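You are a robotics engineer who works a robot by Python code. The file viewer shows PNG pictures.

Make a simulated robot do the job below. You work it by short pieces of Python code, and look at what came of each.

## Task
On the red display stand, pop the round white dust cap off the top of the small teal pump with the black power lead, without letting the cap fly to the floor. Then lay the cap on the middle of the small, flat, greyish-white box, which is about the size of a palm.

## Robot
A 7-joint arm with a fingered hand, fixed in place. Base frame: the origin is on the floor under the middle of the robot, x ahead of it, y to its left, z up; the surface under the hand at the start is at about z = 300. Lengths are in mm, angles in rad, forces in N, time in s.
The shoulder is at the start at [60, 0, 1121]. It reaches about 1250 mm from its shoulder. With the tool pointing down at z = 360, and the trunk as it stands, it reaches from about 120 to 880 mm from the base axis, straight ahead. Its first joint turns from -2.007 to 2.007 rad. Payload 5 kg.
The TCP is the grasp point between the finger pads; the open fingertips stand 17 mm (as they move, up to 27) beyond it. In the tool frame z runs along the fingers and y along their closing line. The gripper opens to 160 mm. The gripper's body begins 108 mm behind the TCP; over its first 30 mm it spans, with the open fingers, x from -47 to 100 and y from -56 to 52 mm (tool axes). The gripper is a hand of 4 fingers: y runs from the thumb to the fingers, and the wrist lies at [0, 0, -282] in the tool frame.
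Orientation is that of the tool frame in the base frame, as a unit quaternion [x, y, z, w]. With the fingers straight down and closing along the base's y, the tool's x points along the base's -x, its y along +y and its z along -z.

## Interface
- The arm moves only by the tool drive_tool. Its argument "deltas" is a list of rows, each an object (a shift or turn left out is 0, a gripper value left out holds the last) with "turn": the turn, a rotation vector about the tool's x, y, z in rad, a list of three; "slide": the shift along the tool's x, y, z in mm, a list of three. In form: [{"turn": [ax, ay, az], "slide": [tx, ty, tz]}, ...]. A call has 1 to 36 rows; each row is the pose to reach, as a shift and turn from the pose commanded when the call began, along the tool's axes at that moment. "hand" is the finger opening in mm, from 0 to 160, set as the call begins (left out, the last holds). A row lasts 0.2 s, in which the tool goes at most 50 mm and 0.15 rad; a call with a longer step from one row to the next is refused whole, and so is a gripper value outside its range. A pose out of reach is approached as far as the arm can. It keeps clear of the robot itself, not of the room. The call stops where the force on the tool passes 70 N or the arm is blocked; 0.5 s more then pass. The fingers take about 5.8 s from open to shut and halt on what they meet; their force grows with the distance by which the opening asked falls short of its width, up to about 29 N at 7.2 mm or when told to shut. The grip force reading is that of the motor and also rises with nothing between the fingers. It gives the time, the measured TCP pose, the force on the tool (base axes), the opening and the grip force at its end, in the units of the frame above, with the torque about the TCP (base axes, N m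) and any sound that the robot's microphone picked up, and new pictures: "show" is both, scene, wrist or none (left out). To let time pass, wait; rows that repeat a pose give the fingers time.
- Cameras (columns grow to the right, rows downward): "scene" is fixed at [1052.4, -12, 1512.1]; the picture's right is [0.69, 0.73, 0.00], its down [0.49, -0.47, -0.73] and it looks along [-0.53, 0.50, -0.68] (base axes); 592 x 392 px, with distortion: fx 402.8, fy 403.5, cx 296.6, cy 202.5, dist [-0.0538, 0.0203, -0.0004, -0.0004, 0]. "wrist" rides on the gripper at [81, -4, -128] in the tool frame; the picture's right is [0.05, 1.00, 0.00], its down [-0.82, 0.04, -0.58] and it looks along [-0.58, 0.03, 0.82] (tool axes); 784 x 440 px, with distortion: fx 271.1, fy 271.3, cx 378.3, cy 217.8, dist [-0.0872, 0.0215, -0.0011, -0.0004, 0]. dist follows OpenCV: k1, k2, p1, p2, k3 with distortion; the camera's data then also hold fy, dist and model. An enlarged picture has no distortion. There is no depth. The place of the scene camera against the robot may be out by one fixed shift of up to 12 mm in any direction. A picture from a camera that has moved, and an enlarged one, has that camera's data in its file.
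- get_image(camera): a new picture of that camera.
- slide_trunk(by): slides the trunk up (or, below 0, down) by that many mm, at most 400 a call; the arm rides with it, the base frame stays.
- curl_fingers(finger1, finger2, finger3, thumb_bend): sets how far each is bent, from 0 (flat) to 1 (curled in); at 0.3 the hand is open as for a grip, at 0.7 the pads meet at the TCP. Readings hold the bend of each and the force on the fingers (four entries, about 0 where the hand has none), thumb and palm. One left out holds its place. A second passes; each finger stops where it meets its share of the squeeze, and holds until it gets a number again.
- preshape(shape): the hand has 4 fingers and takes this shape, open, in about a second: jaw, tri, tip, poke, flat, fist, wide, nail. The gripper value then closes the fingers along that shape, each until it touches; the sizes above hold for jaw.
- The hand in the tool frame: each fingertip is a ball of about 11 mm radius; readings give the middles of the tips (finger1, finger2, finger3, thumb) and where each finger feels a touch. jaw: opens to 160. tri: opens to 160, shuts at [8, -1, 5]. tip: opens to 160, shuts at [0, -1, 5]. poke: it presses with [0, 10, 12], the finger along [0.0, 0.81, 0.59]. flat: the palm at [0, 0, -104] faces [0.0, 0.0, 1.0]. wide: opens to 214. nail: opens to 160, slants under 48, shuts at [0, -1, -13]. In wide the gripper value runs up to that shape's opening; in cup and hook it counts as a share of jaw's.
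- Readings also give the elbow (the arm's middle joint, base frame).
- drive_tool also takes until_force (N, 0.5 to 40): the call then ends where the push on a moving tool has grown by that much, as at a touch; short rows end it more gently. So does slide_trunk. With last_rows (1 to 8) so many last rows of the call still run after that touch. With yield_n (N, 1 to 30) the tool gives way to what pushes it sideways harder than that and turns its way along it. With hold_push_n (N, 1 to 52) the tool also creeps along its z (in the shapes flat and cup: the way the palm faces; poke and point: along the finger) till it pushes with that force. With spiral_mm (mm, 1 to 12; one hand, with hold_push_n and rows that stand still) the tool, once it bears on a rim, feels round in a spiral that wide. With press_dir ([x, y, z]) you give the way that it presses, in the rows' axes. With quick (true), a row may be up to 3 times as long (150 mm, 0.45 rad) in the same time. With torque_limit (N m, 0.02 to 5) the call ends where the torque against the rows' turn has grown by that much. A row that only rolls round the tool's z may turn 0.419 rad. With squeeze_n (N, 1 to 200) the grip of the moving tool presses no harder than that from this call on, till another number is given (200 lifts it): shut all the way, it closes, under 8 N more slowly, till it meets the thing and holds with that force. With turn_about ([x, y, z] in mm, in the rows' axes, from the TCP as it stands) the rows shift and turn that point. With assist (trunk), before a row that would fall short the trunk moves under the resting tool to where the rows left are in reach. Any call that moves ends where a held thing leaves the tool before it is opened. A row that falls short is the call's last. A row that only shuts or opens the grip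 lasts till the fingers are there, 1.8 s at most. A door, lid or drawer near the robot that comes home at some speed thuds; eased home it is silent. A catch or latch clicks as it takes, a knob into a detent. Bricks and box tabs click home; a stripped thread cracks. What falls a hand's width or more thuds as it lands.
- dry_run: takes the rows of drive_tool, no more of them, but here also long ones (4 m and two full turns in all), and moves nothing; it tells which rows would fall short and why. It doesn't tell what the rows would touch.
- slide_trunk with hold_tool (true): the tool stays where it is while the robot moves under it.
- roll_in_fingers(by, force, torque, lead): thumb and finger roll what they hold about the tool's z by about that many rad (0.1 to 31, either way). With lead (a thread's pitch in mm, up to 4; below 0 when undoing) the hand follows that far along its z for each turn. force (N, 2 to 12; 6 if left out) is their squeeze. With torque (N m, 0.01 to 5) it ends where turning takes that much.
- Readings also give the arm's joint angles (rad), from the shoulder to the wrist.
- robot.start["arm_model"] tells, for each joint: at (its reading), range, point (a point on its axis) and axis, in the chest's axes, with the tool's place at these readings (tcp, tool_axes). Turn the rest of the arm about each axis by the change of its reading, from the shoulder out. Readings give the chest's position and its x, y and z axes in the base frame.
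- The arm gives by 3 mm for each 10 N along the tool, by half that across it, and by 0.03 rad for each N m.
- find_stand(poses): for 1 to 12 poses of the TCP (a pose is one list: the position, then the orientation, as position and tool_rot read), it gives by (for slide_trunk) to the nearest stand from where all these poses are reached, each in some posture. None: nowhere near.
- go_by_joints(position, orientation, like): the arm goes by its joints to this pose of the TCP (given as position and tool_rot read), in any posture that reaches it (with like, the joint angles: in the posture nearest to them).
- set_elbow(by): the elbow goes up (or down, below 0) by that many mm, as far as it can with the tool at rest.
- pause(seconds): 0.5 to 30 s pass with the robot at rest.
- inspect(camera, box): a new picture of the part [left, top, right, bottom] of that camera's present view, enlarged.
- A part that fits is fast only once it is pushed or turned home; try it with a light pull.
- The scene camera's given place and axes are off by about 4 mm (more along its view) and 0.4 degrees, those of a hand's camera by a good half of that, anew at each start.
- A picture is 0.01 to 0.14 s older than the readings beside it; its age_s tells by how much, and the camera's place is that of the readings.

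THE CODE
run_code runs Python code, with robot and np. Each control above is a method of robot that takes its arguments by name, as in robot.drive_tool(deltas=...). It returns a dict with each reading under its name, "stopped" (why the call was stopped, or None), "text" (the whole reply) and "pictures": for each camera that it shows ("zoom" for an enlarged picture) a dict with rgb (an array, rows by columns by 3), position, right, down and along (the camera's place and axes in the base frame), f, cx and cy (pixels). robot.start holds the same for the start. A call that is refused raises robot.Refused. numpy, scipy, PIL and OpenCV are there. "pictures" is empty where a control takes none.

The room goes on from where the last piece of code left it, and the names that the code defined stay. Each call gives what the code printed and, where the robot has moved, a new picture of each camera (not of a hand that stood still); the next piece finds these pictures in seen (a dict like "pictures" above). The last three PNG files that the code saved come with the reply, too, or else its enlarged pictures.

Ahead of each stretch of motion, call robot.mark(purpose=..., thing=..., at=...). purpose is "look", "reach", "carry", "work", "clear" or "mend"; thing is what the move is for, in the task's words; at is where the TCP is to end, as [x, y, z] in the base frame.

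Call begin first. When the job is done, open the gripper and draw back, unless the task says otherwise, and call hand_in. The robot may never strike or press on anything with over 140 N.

Request:
begin()

```text
The code runs in /workdir/runs/start0.
time_s: 0.0
position: [384.0, 510.2, 1149.4]
tool_rot: [-0.001, 1.0, 0.0, 0.0]
ft_force: [-0.3, 0.9, -0.4]
moment: [0.05, 0.03, -0.01]
width: 159.6
finger_force: 0.0
shape: jaw
bend: [0.3, 0.3, 0.3, 0.3]
finger forces: [0.1, 0.0, 0.1, 0.0, 0.0, 0.1]
fingertips: [[29.4, 89.6, 6.6], [0.0, 90.1, 7.5], [-30.0, 90.2, 6.6], [-0.2, -92.0, 4.1]]
joint angles: [-0.548, 0.297, 0.557, 1.759, -0.171, 1.133, -0.414]
elbow: [204.7, 116.2, 1587.7]
trunk travel left (down, up): [-476.0, 514.0]
chest position: [0.3, 0.7, 1121.1]
chest axes: [[1.0, 0.0002, 0.0], [-0.0002, 1.0, -0.0002], [0.0, 0.0002, 1.0]]
at 0 s; pictures: scene, wrist
```

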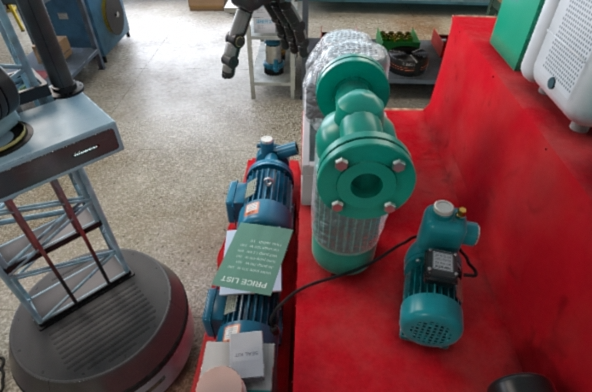

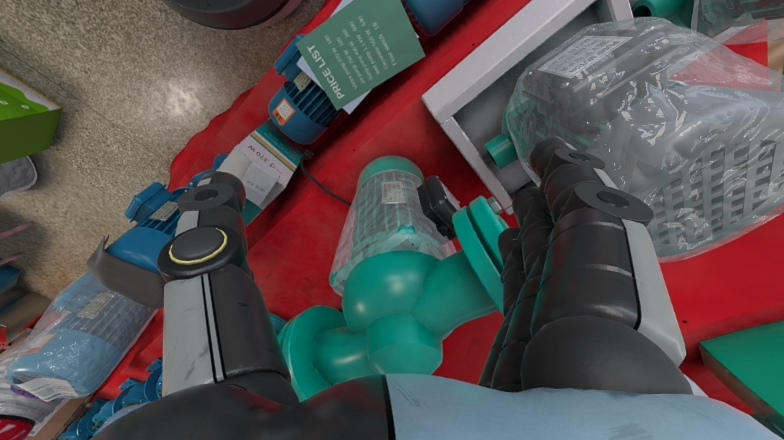

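```python
print(robot.start.keys())
print(robot.start['arm_model'])
from PIL import Image
for k,p in robot.start['pictures'].items():
    print(k,{a:b for a,b in p.items() if a!='rgb'})
r=robot.inspect(camera='scene',box=[390,180,500,290]); z1=r['pictures']['zoom']
print({a:b for a,b in z1.items() if a!='rgb'}, z1['rgb'].shape)
r=robot.inspect(camera='scene',box=[180,292,310,392]); z2=r['pictures']['zoom']
print({a:b for a,b in z2.items() if a!='rgb'}, z2['rgb'].shape)
Image.fromarray(z1['rgb']).save('z1.png');Image.fromarray(z2['rgb']).save('z2.png')
Image.fromarray(robot.start['pictures']['scene']['rgb']).resize((1480,980),Image.LANCZOS).save('s.png')
```

```text
dict_keys(['stopped', 'text', 'time_s', 'position', 'tool_rot', 'ft_force', 'moment', 'width', 'finger_force', 'shape', 'bend', 'finger forces', 'fingertips', 'joint angles', 'elbow', 'trunk travel left (down, up)', 'chest position', 'chest axes', 'pictures', 'arm_model'])
{'at': [-0.54803, 0.29636, 0.55624, 1.75999, -0.17139, 1.13359, -0.41382], 'range': [[-1.95477, 1.95477], [-0.31416, 2.70526], [-2.56563, 2.56563], [0.03491, 2.56563], [-2.86234, 2.86234], [-2.00713, 2.00713], [-3.00197, 3.00197]], 'point': [[60.0, -0.2, -99.9], [60.0, -0.3, 0.1], [97.3, 22.5, 143.3], [202.5, 113.3, 466.8], [270.1, 249.2, 443.0], [384.1, 509.2, 310.3], [384.2, 509.2, 240.3]], 'axis': [[0.0, 0.0002, -1.0], [-0.521, 0.8536, 0.0002], [0.2493, 0.152, 0.9564], [-0.8734, 0.4618, 0.1543], [0.3639, 0.8297, -0.4233], [-0.9158, 0.4016, -0.0003], [0.0003, 0.0, -1.0]], 'slides': [False, False, False, False, False, False, False], 'tcp': [384.2, 509.2, 28.6], 'tool_axes': [[-1.0, -0.0006, -0.0003], [-0.0006, 1.0, 0.0], [0.0003, 0.0, -1.0]]}
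scene {'position': array([1052.4,  -12. , 1512.1]), 'right': array([0.6866, 0.7271, 0.    ]), 'down': array([ 0.4944, -0.4668, -0.7332]), 'along': array([-0.5331,  0.5034, -0.68  ]), 'f': 402.8, 'cx': 296.6, 'cy': 202.5, 'fy': 403.5, 'dist': array([-0.0538,  0.0203, -0.0004, -0.0004,  0.    ]), 'model': 'radial', 'age_s': 0.034}
wrist {'position': array([ 302.9,  505.3, 1277.2]), 'right': array([-5.240e-02,  9.986e-01, -9.000e-04]), 'down': array([0.8153, 0.0432, 0.5774]), 'along': array([ 0.5766,  0.0295, -0.8165]), 'f': 271.1, 'cx': 378.3, 'cy': 217.8, 'fy': 271.3, 'dist': array([-0.0872,  0.0215, -0.0011, -0.0004,  0.    ]), 'model': 'radial', 'age_s': 0.025}
{'position': array([1052.4,  -12. , 1512.1]), 'right': array([0.6866, 0.7271, 0.    ]), 'down': array([ 0.4944, -0.4668, -0.7332]), 'along': array([-0.5331,  0.5034, -0.68  ]), 'f': 1417.8, 'cx': -232.7, 'cy': 79.9, 'age_s': 0.034} (393, 592, 3)
{'position': array([1052.4,  -12. , 1512.1]), 'right': array([0.6866, 0.7271, 0.    ]), 'down': array([ 0.4944, -0.4668, -0.7332]), 'along': array([-0.5331,  0.5034, -0.68  ]), 'f': 1543.3, 'cx': 496.6, 'cy': -343.5, 'age_s': 0.034} (393, 592, 3)
at 0 s; pictures: z1.png, z2.png, s.png
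```

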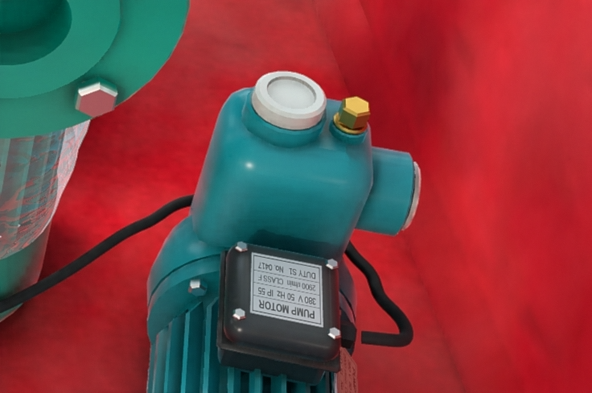

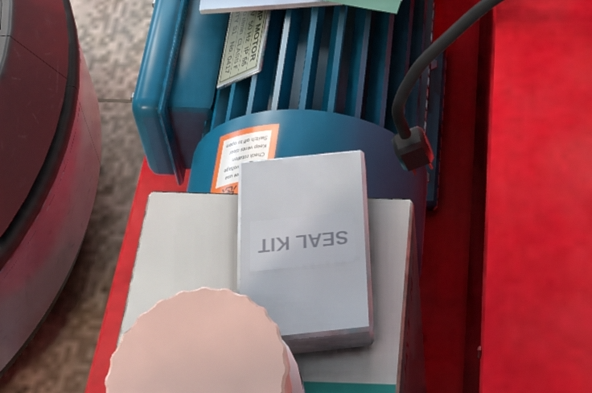

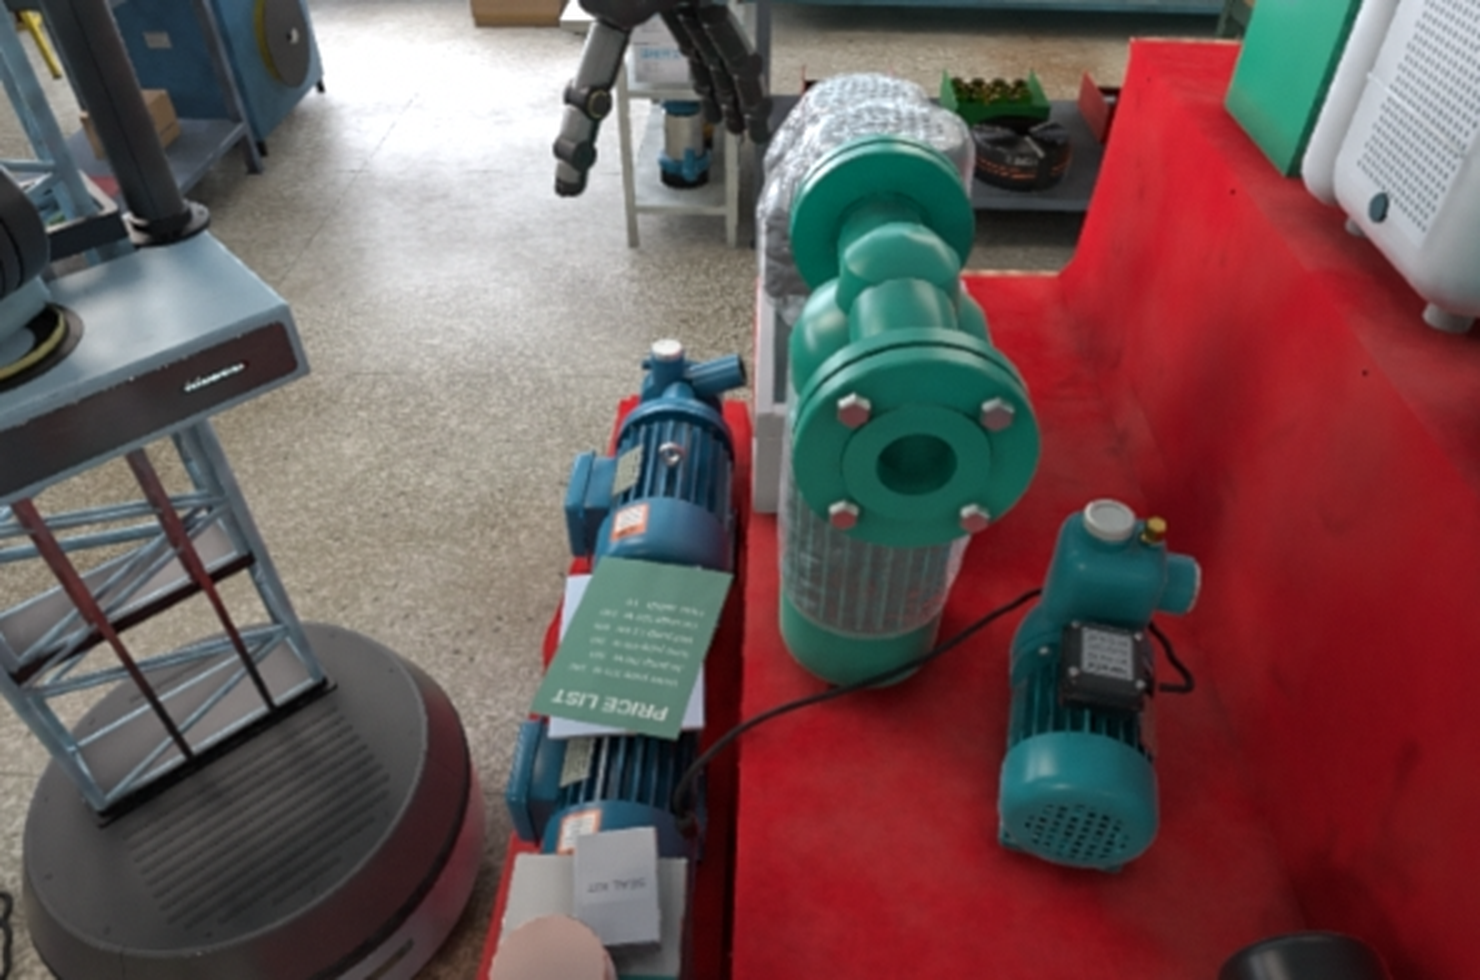

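```python
import cv2
def ray(p,u,v):
    if 'dist' in p and p['dist'] is not None:
        K=np.array([[p['f'],0,p['cx']],[0,p.get('fy',p['f']),p['cy']],[0,0,1]])
        x,y=cv2.undistortPointsIter(np.array([[[u,v]]],float),K,np.array(p['dist'],float),None,None,(cv2.TERM_CRITERIA_COUNT|cv2.TERM_CRITERIA_EPS,100,1e-9))[0,0]
    else:
        x=(u-p['cx'])/p['f'];y=(v-p['cy'])/p['f']
    d=x*np.array(p['right'])+y*np.array(p['down'])+np.array(p['along'])
    return np.array(p['position'],float),d/np.linalg.norm(d)
def proj(p,X):
    X=np.atleast_2d(np.array(X,float))-p['position']
    c=np.stack([X@p['right'],X@p['down'],X@p['along']],1)
    x=c[:,0]/c[:,2];y=c[:,1]/c[:,2]
    if 'dist' in p:
        k1,k2,p1,p2,k3=p['dist'];r2=x*x+y*y
        s=1+k1*r2+k2*r2**2+k3*r2**3
        x,y=x*s+2*p1*x*y+p2*(r2+2*x*x),y*s+p1*(r2+2*y*y)+2*p2*x*y
    return np.stack([p['cx']+p['f']*x,p['cy']+p.get('fy',p['f'])*y],1)
def tri(*rs):
    A=np.zeros((3,3));b=np.zeros(3)
    for o,d in rs:
        M=np.eye(3)-np.outer(d,d);A+=M;b+=M@o
    X=np.linalg.solve(A,b)
    return X.round(1),[round(float(np.linalg.norm(np.cross(X-o,d))),1) for o,d in rs]
def atz(p,u,v,z):
    o,d=ray(p,u,v);return (o+d*(z-o[2])/d[2]).round(1)
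S0=robot.start['pictures']['scene'];W0=robot.start['pictures']['wrist']
w1=robot.inspect(camera='wrist',box=[200,100,350,220])['pictures']['zoom']
w2=robot.inspect(camera='wrist',box=[260,140,540,400])['pictures']['zoom']
z3=robot.inspect(camera='scene',box=[290,30,430,280])['pictures']['zoom']
for n,p in [('w1',w1),('w2',w2),('z3',z3)]:
    Image.fromarray(p['rgb']).save(n+'.png');print(p['rgb'].shape)
for z in (400,500,600,700,800): print(z,atz(z1,289,94,z))
```

```text
(443, 784, 3)
(443, 784, 3)
(393, 592, 3)
400 [ 606.6 1228.   400. ]
500 [ 646.6 1116.5  500. ]
600 [ 686.7 1005.   600. ]
700 [726.8 893.5 700. ]
800 [766.9 782.  800. ]
at 0 s; pictures: w1.png, w2.png, z3.png
```

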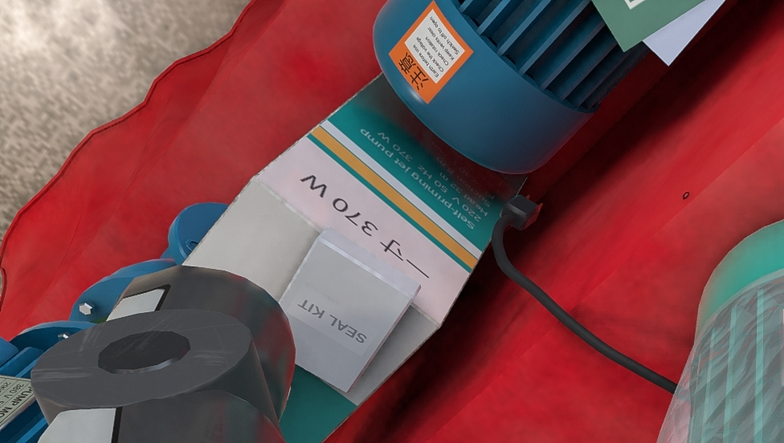

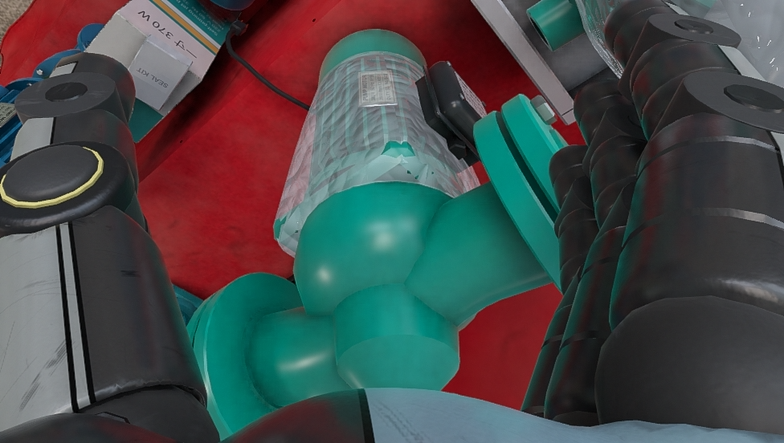

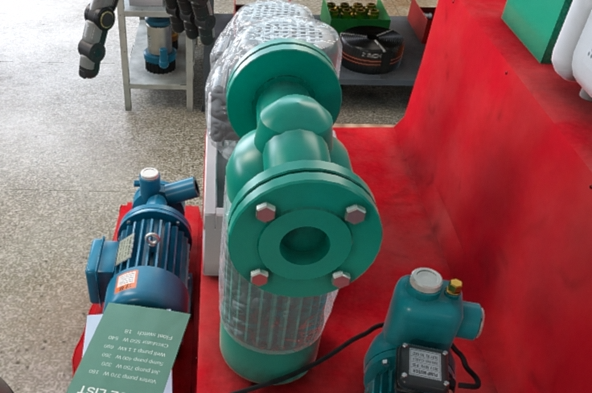

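```python
for a,b in [((360,152),(411,300)),((240,163),(318,237)),((368,325),(347,392)),((412,150),(520,212))]:
    print(tri(ray(z2,*a),ray(w1,*b)))
print('green top',tri(ray(z3,292,112),ray(w2,398,368)))
for z in (250,300,350,400,450,500): print(z,'pump foot',atz(S0,430,345,z),'green base',atz(S0,343,272,z),'edge',atz(S0,295,390,z),atz(S0,300,200,z))
z4=robot.inspect(camera='scene',box=[410,185,490,238])['pictures']['zoom']
z5=robot.inspect(camera='scene',box=[360,180,560,392])['pictures']['zoom']
Image.fromarray(z4['rgb']).resize((1184,786),Image.LANCZOS).save('z4.png');Image.fromarray(z5['rgb']).resize((1184,786),Image.LANCZOS).save('z5.png')
Image.fromarray(W0['rgb']).resize((1568,880),Image.LANCZOS).save('w.png')
print(z4['f'])
```

```text
(array([640.9, 259.2, 648.8]), [1.8, 1.8])
(array([595.4, 201.7, 647.3]), [2.2, 2.2])
(array([725.4, 195.2, 647.4]), [1.7, 1.7])
(array([613.5, 319.1, 542.6]), [2.5, 2.5])
green top (array([ 620.2,  556.6, 1124.5]), [4.5, 4.5])
250 pump foot [883.7 765.3 250. ] green base [475.9 780.9 250. ] edge [678.7 334.3 250. ] [ 61.4 945.5 250. ]
300 pump foot [890.3 734.5 300. ] green base [498.8 749.5 300. ] edge [693.5 320.5 300. ] [100.7 907.5 300. ]
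350 pump foot [897.  703.7 350. ] green base [521.6 718.1 350. ] edge [708.3 306.8 350. ] [139.9 869.6 350. ]
400 pump foot [903.7 672.9 400. ] green base [544.5 686.7 400. ] edge [723.1 293.1 400. ] [179.2 831.7 400. ]
450 pump foot [910.4 642.1 450. ] green base [567.3 655.3 450. ] edge [737.9 279.4 450. ] [218.4 793.8 450. ]
500 pump foot [917.1 611.3 500. ] green base [590.1 623.9 500. ] edge [752.7 265.7 500. ] [257.7 755.8 500. ]
2910.6
at 0 s; pictures: z4.png, z5.png, w.png
```

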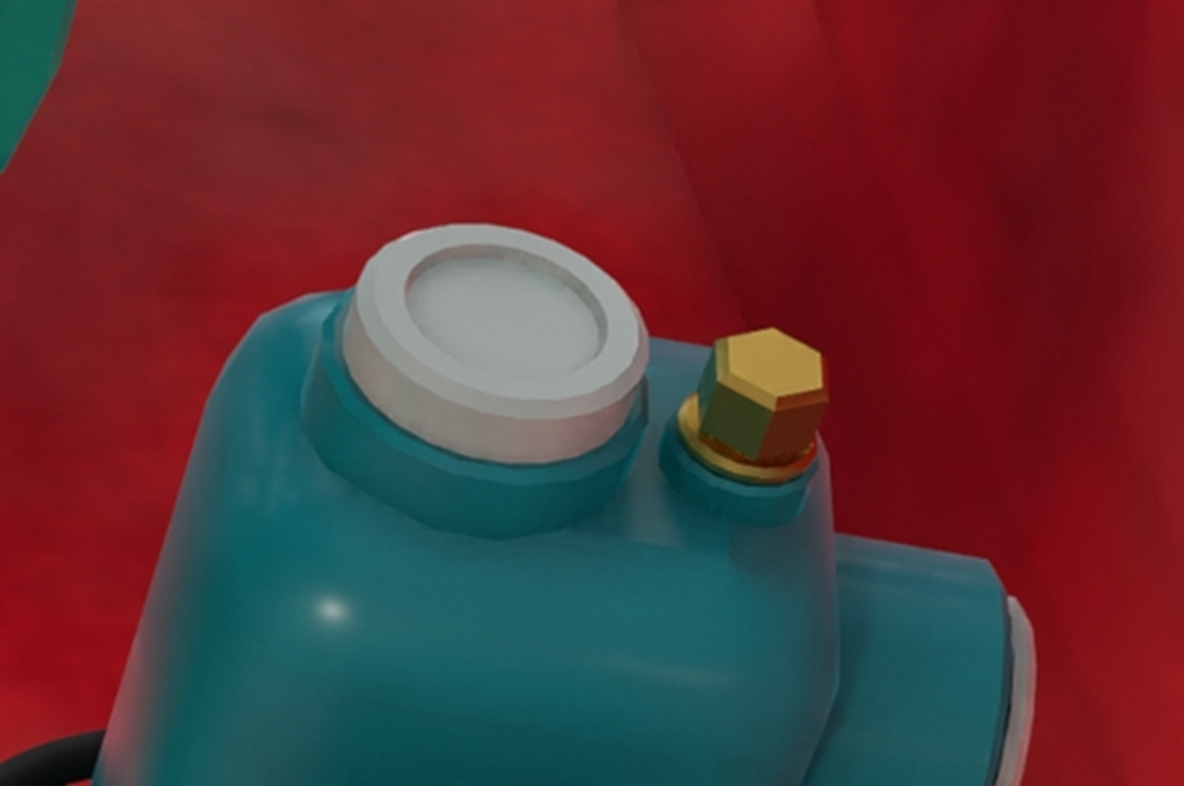

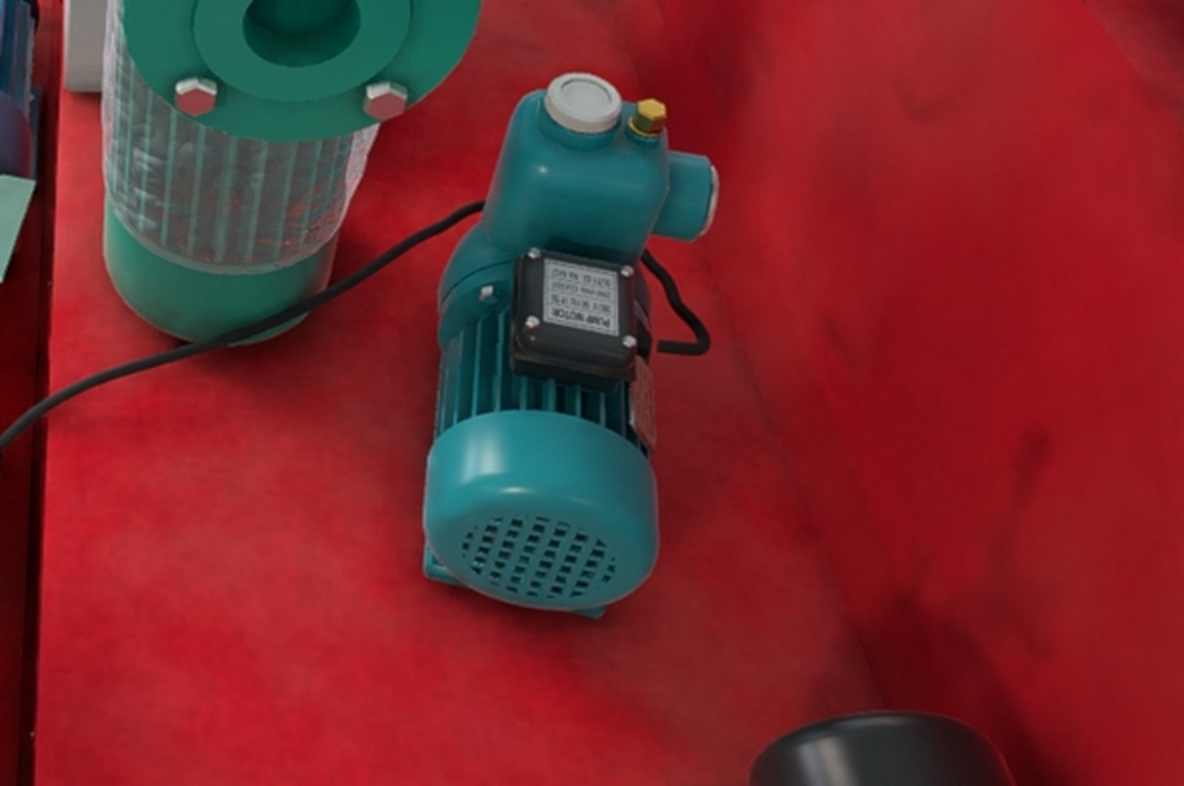

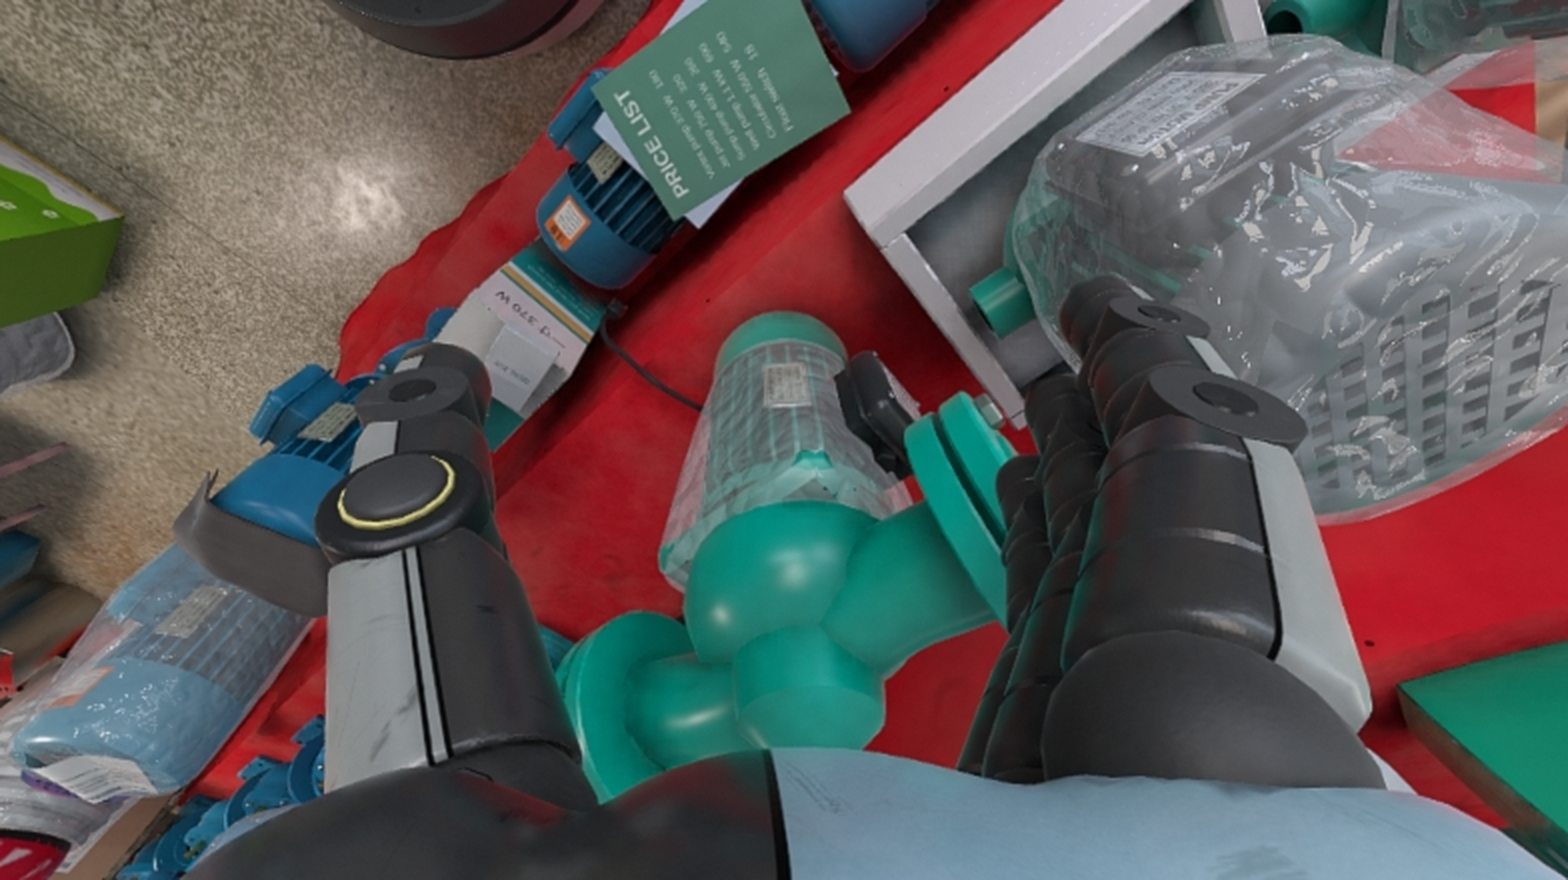

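```python
z6=robot.inspect(camera='scene',box=[305,120,425,225])['pictures']['zoom']
z7=robot.inspect(camera='scene',box=[305,45,425,150])['pictures']['zoom']
w3=robot.inspect(camera='wrist',box=[260,185,520,405])['pictures']['zoom']
def sv(p,n,s=2):
    im=Image.fromarray(p['rgb']);im.resize((int(im.width*s),int(im.height*s)),Image.LANCZOS).save(n+'.png')
sv(z6,'z6');sv(z7,'z7');sv(w3,'w3')
```

```text
at 0 s; pictures: z6.png, z7.png, w3.png
```

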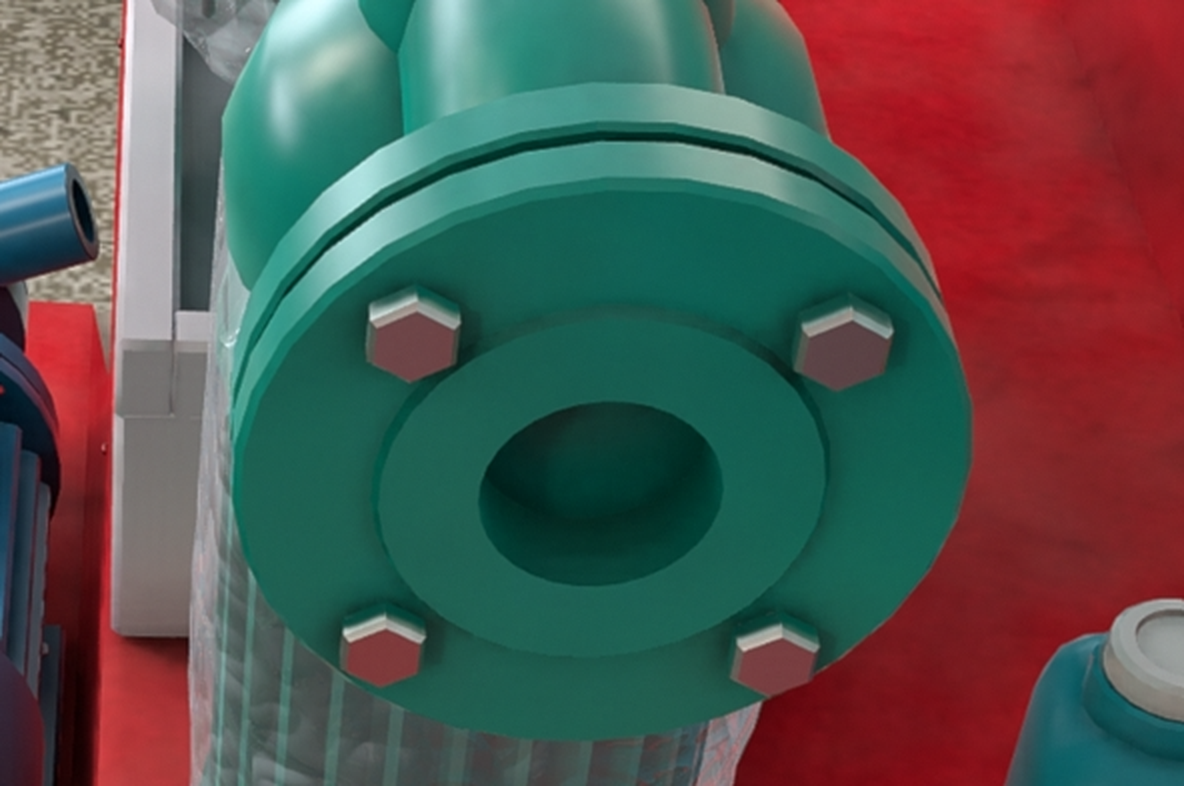

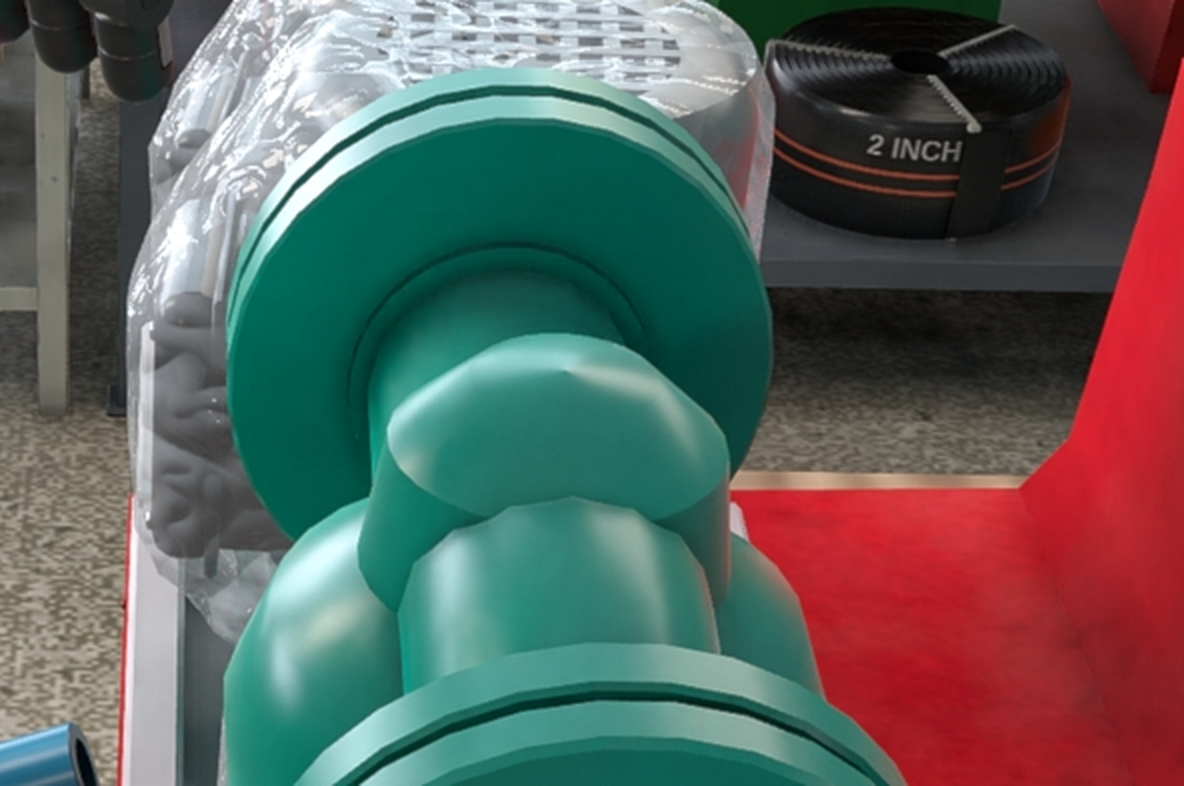

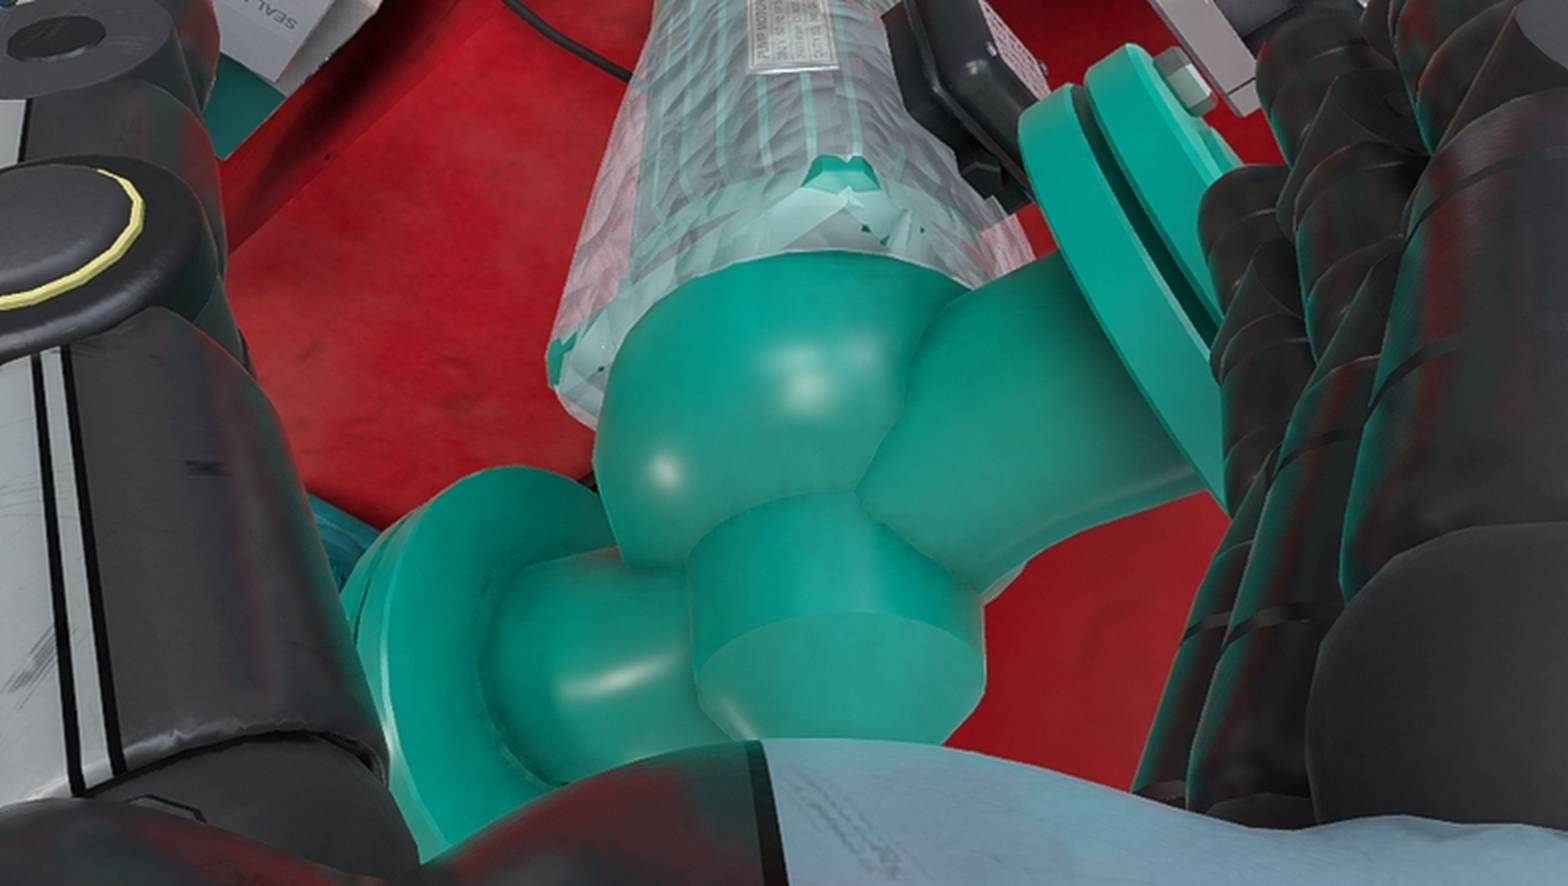

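```python
from scipy.optimize import least_squares
def circ_res(c,n,r,obs):
    n=n/np.linalg.norm(n);a=np.cross(n,[0.3,0.2,0.9]);a/=np.linalg.norm(a);b=np.cross(n,a)
    t=np.linspace(0,2*np.pi,1441);P=c+r*(np.outer(np.cos(t),a)+np.outer(np.sin(t),b))
    out=[]
    for p,pts in obs:
        q=proj(p,P);A=q[:-1];B=q[1:];AB=B-A
        for x in pts:
            s=np.clip(((x-A)*AB).sum(1)/(AB*AB).sum(1),0,1);D=x-(A+s[:,None]*AB);dd=np.linalg.norm(D,axis=1);i=dd.argmin()
            out.append(dd[i]*np.sign(AB[i,0]*D[i,1]-AB[i,1]*D[i,0]))
    return np.array(out)
H=lambda l:np.array(l,float)/2
near=[(z6,H([(250,300),(310,215),(375,153),(465,110),(570,85),(680,87),(780,118),(860,172),(915,240)])),(w3,H([(595,492),(560,474),(512,466),(470,474),(430,505),(402,560),(390,640),(393,720),(412,790),(445,845)]))]
far=[(z7,H([(300,535),(255,470),(230,380),(245,295),(290,222),(350,165),(430,128),(510,118),(590,130),(670,172),(735,240),(770,330),(762,420),(735,475)])),(w3,H([(1020,125),(1030,185),(1060,255),(1110,340),(1170,430),(1220,500)]))]
front=[(z6,H([(237,480),(270,365),(380,245),(470,200),(580,180),(700,180),(810,215),(930,310),(972,420),(955,520),(880,625),(750,710),(600,742),(450,718),(320,660),(255,570)]))]
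def f(x):
    n=np.array([np.cos(x[3]),np.sin(x[3]),0]);c=x[:3]
    return np.r_[circ_res(c+n*x[4],n,x[5],near),circ_res(c-n*x[4],n,x[5],far),circ_res(c+n*x[6],n,x[5],front)]
s=least_squares(f,[620,557,1050,-0.78,100,80,130]);print(s.x.round(2),np.abs(s.fun).max(),s.fun.std())
G=s.x.copy()
base=[(z5,H([(108,275),(140,320),(190,342),(240,345),(290,328)])),(w2,np.array([(322,62),(340,40),(372,29),(405,38),(424,58)],float))]
s=least_squares(lambda x:circ_res(x[:3],np.array([0,0,1.]),x[3],base),[620,557,700,80]);print(s.x.round(1),s.fun.round(1))
for z in (600,650,680,700): 
    a=atz(z5,425/2,578/2,z);b=atz(z5,600/2,617/2,z);m=(a+b)/2;e=(b-a)/np.linalg.norm(b-a)
    o,d=ray(z4,503/2,310/2);t=((m-o)@e)/(d@e);print(z,a,b,np.linalg.norm(b-a),(o+t*d).round())
```

```text
[ 6.35510e+02  5.49800e+02  1.07047e+03 -7.90000e-01  1.28380e+02
  8.31900e+01  1.67340e+02] 25.357897191920085 8.091261117827989
[626.  554.4 691.2  83.1] [-3.1 -0.9 -0.4  0.2  0.8  1.6  1.6  1.3 -0.4 -0.8]
600 [869.4 510.  600. ] [965.3 571.3 600. ] 113.81783691495806 [774. 766. 817.]
650 [879.4 481.4 650. ] [970.1 539.3 650. ] 107.60529726737437 [789. 724. 855.]
680 [885.5 464.2 680. ] [973.  520.1 680. ] 103.83188334996146 [798. 698. 878.]
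700 [889.5 452.8 700. ] [974.9 507.3 700. ] 101.30848927903325 [804. 681. 893.]
at 0 s; pictures: none, as the robot has not moved
```

```python
def nv(a,e):return np.array([np.cos(a)*np.cos(e),np.sin(a)*np.cos(e),np.sin(e)])
for nm,ob,x0 in (('near',near,[720,460,1060,-.78,0,80]),('far',far,[540,640,1060,-.78,0,80])):
    s=least_squares(lambda x:circ_res(x[:3],nv(x[3],x[4]),x[5],ob),x0,x_scale=[10,10,10,.1,.1,10]);print(nm,s.x.round(2),s.fun.round(1))
s=least_squares(lambda x:circ_res(x[:3],nv(x[3],x[4]),80,front),[740,440,1060,-.78,0],x_scale=[10,10,10,.1,.1]);print(s.x.round(2),s.fun.round(1))
print(tri(ray(z7,558/2,432/2),ray(w3,840/2,692/2)))
# back wall
for z in (680,): print([atz(S0,u,v,z) for u,v in [(424,110),(470,210),(500,330),(510,380),(387,110),(297,390),(300,200)]])
print('green carton', tri(ray(S0,1226/2.5,104/2.5),ray(W0,1398/2,686/2)),tri(ray(S0,1288/2.5,176/2.5),ray(W0,1398/2,686/2)))
```

```text
near [ 7.25170e+02  4.60880e+02  1.06225e+03 -7.40000e-01  4.00000e-02
  8.57000e+01] [-2.5 -2.2  1.6  1.1  1.3  0.8 -0.6 -1.5 -0.1  0.4 -0.1 -0.8 -2.  -1.6
  0.6  2.5  0.3 -1.7 -1.3]
far [ 5.34100e+02  6.51770e+02  1.06668e+03 -1.05000e+00  2.70000e-01
  8.18800e+01] [-8.  -2.9  2.5  2.4 -0.7 -1.4 -2.2 -2.2 -0.6  1.1  3.9  4.6 -0.4 -6.7
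  9.6  0.8  0.4 -0.4 -0.1  1.2]
[ 7.63270e+02  4.18770e+02  1.08389e+03 -8.10000e-01  2.00000e-02] [-0.5 -1.5  1.   1.5 -0.9  0.2 -0.9 -0.   0.9  0.  -1.1  0.8  0.8 -2.6
  2.2  0.4]
(array([ 626.4,  557.7, 1121.9]), [4.8, 4.8])
[array([ 354.3, 1361.9,  680. ]), array([782.3, 960.4, 680. ]), array([1033.4,  648.5,  680. ]), array([1103.3,  554.3,  680. ]), array([ 251.2, 1250. ,  680. ]), array([808.8, 219.3, 680. ]), array([399. , 619.3, 680. ])]
green carton (array([ 654.5, 1028.3, 1104.1]), [27.4, 27.4]) (array([ 715.7, 1110.6, 1047.2]), [4.1, 4.1])
at 0 s; pictures: none, as the robot has not moved
```

```python
w4=robot.inspect(camera='wrist',box=[280,130,380,220])['pictures']['zoom']
z8=robot.inspect(camera='scene',box=[260,220,420,340])['pictures']['zoom']
w5=robot.inspect(camera='wrist',box=[250,290,350,350])['pictures']['zoom']
sv(w4,'w4');sv(z8,'z8');sv(w5,'w5')
```

```text
at 0 s; pictures: w4.png, z8.png, w5.png
```

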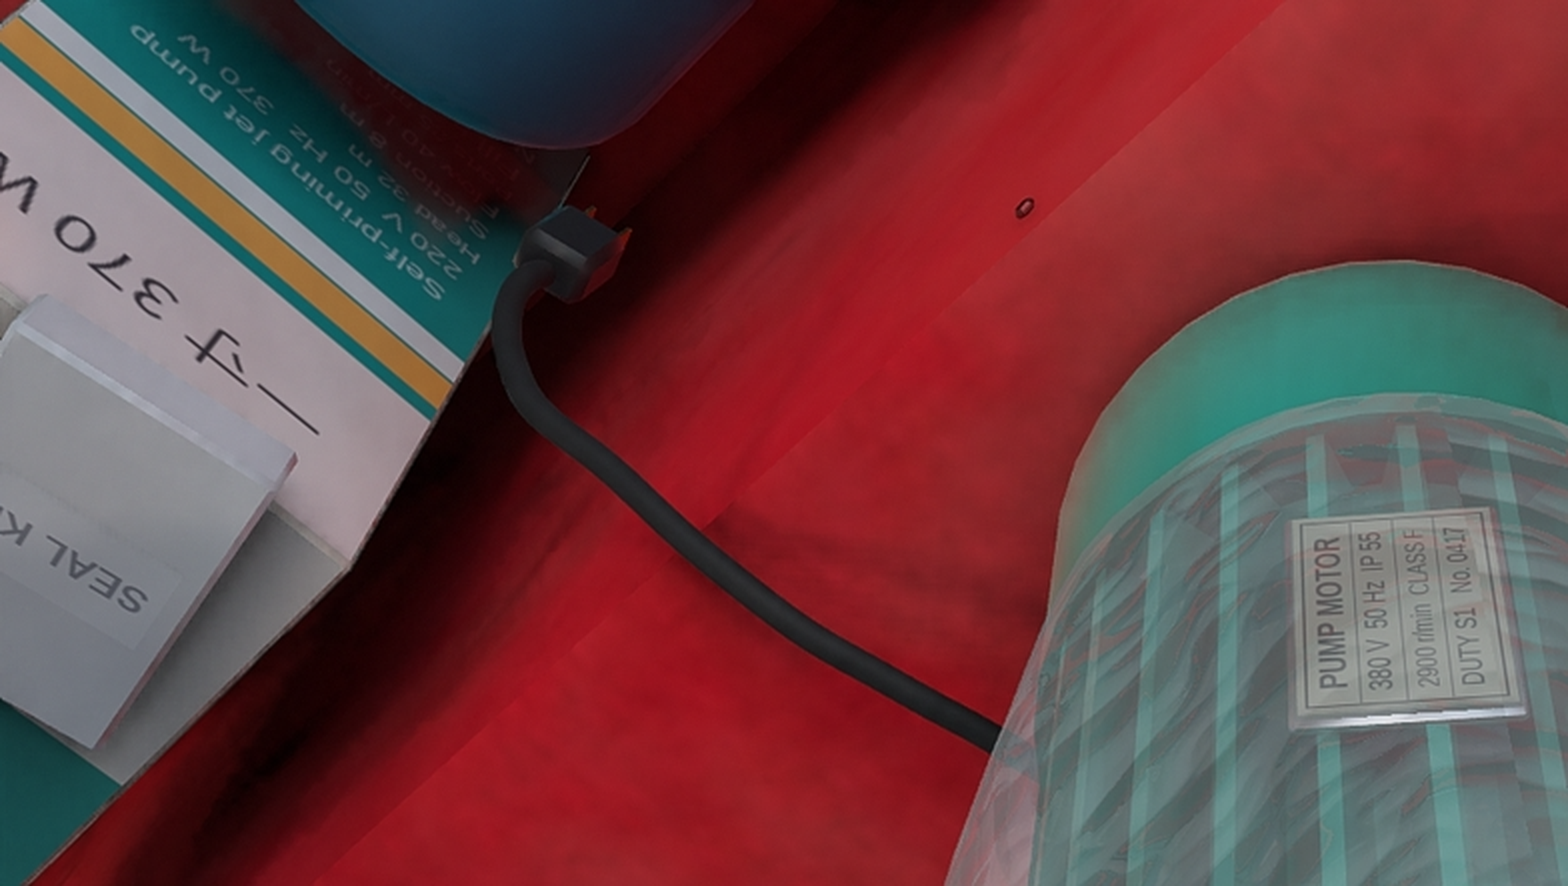

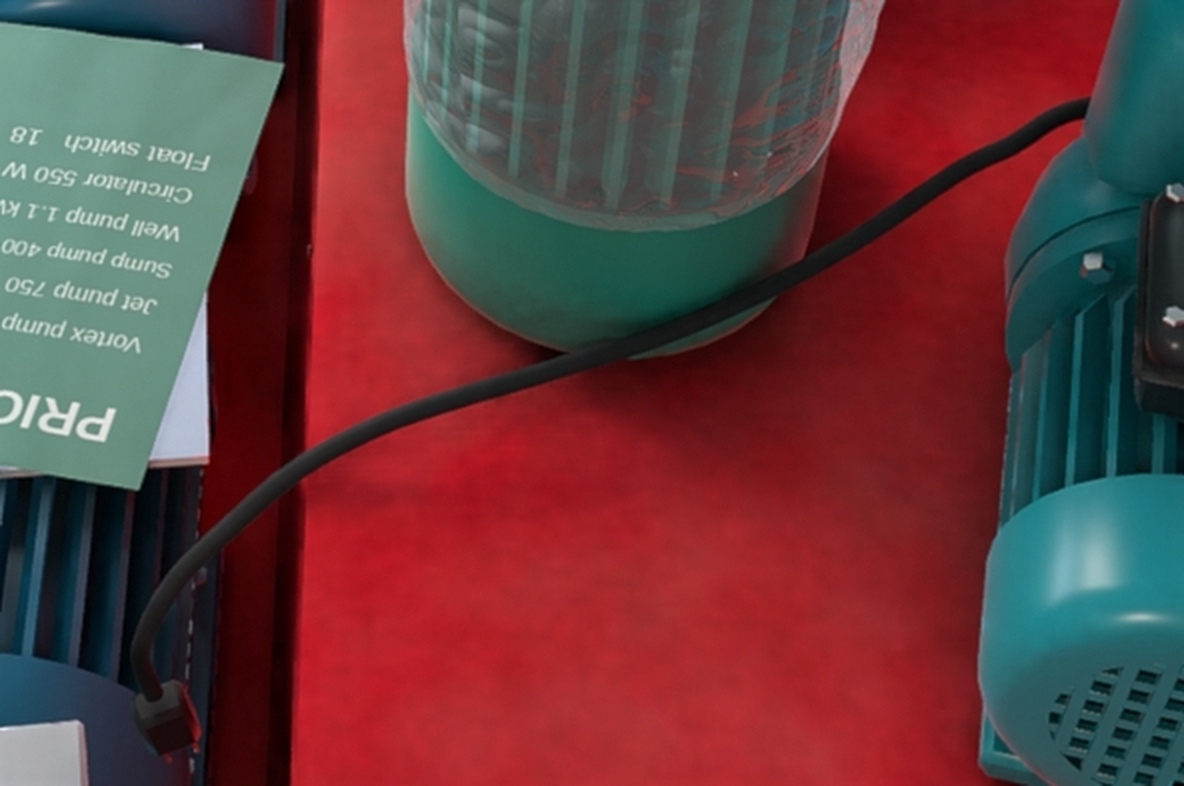

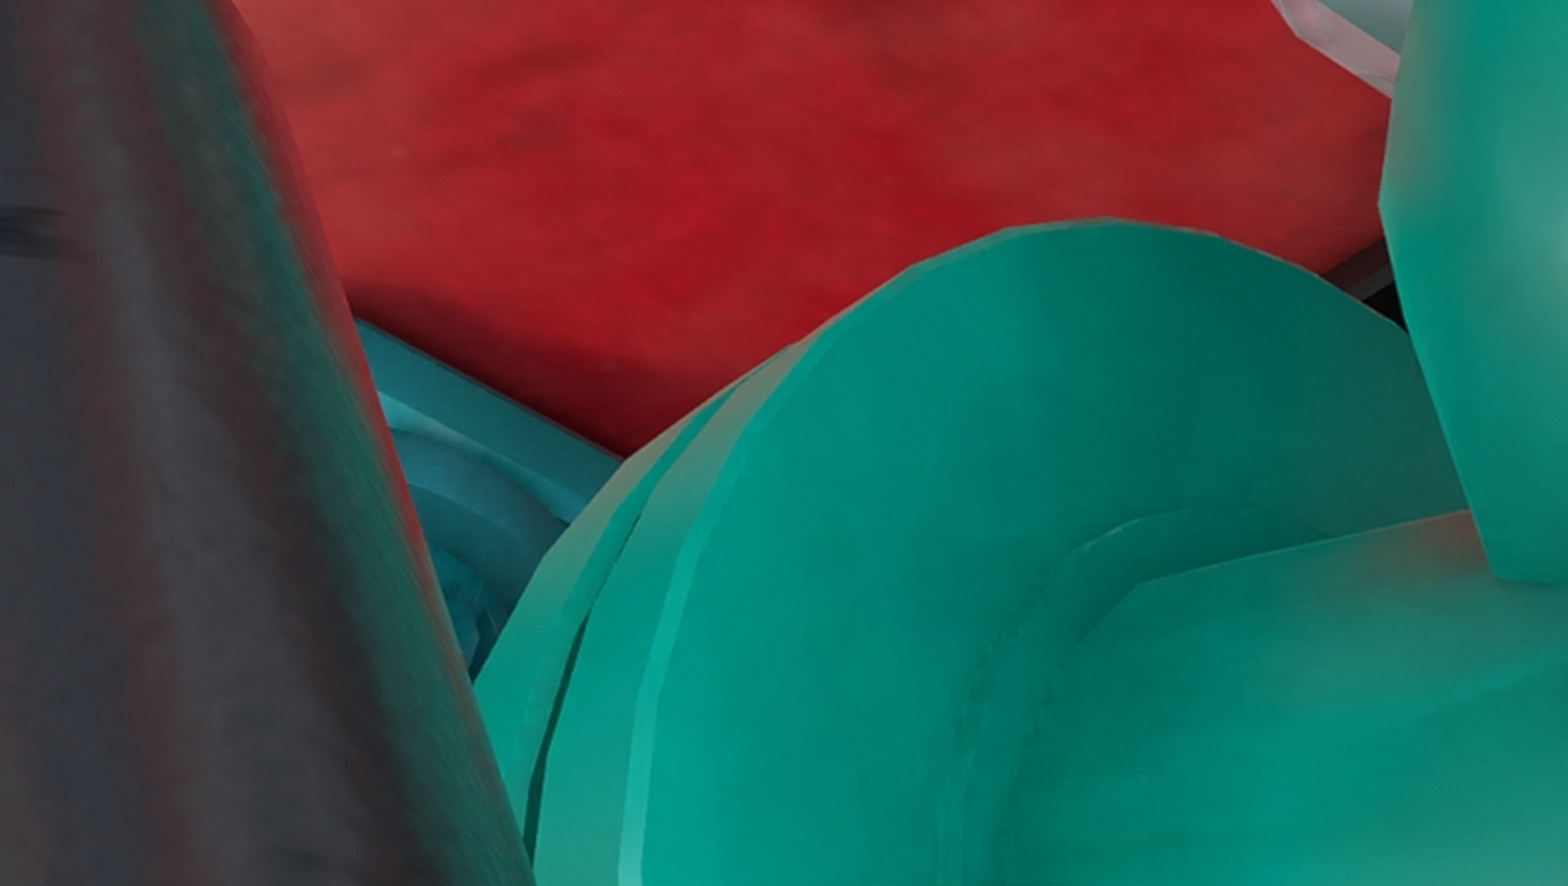

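```python
def plane(p,a,b):
    o,d1=ray(p,*a);_,d2=ray(p,*b);n=np.cross(d1,d2);return o,n/np.linalg.norm(n)
def hit(r,pl):
    o,d=r;q,n=pl;return (o+d*((q-o)@n)/(d@n)).round(1)
pl=plane(w4,(645,0),(160,440));print(hit(ray(z8,161,0),pl),hit(ray(z8,146,390),pl))
pl=plane(w5,(355/2,318/2),(311,230));print('foot',hit(ray(z8,490,385),pl))
print(atz(w5,355/2,318/2,690),atz(w5,311,230,690))
print('pin',tri(ray(w4,1024/2,208/2),ray(z8,309/2,249/2)))
from scipy.spatial.transform import Rotation as R
AM=robot.start['arm_model'];q0=np.array(AM['at']);PT=np.array(AM['point']);AX=np.array(AM['axis']);AX/=np.linalg.norm(AX,axis=1)[:,None]
RNG=np.array(AM['range'])
def rotm(a,t):
    K=np.array([[0,-a[2],a[1]],[a[2],0,-a[0]],[-a[1],a[0],0]]);return np.eye(3)+np.sin(t)*K+(1-np.cos(t))*K@K
def fk(q,cz):
    Rm=np.eye(3);t=np.array([0.3,0.7,cz]);pts=[]
    for i in range(7):
        pts.append(Rm@PT[i]+t)
        Ri=rotm(AX[i],q[i]-q0[i]);t=t+Rm@(PT[i]-Ri@PT[i]);Rm=Rm@Ri
    return Rm@np.array(AM['tcp'])+t,Rm@np.array(AM['tool_axes']).T,np.array(pts)
print(fk(q0,1121.1))
for j4 in (0.035,.1,.2,.3,.4,.5,.6,.8,1.0):
    q=q0.copy();q[3]=j4;P=fk(q,0)[2];print(j4,np.linalg.norm(P[5]-P[1]).round(1))
z9=robot.inspect(camera='scene',box=[0,0,320,210])['pictures']['zoom'];sv(z9,'z9')
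```

```text
[438.  577.5 650.9] [716.3 297.9 660.5]
foot [927.1 342.9 893.7]
[1154.3  151.   690. ] [1213.6  211.1  690. ]
pin (array([546.4, 462.4, 661.8]), [3.3, 3.3])
(array([ 384.5,  509.9, 1149.7]), array([[-1.e+00, -6.e-04,  3.e-04],
       [-6.e-04,  1.e+00,  0.e+00],
       [-3.e-04,  0.e+00, -1.e+00]]), array([[6.0300e+01, 5.0000e-01, 1.0212e+03],
       [6.0300e+01, 4.0000e-01, 1.1212e+03],
       [9.7600e+01, 2.3200e+01, 1.2644e+03],
       [2.0280e+02, 1.1400e+02, 1.5879e+03],
       [2.7040e+02, 2.4990e+02, 1.5641e+03],
       [3.8440e+02, 5.0990e+02, 1.4314e+03],
       [3.8450e+02, 5.0990e+02, 1.3614e+03]]))
0.035 961.3
0.1 963.1
0.2 963.8
0.3 962.1
0.4 958.0
0.5 951.5
0.6 942.7
0.8 917.9
1.0 884.0
at 0 s; pictures: z9.png
```

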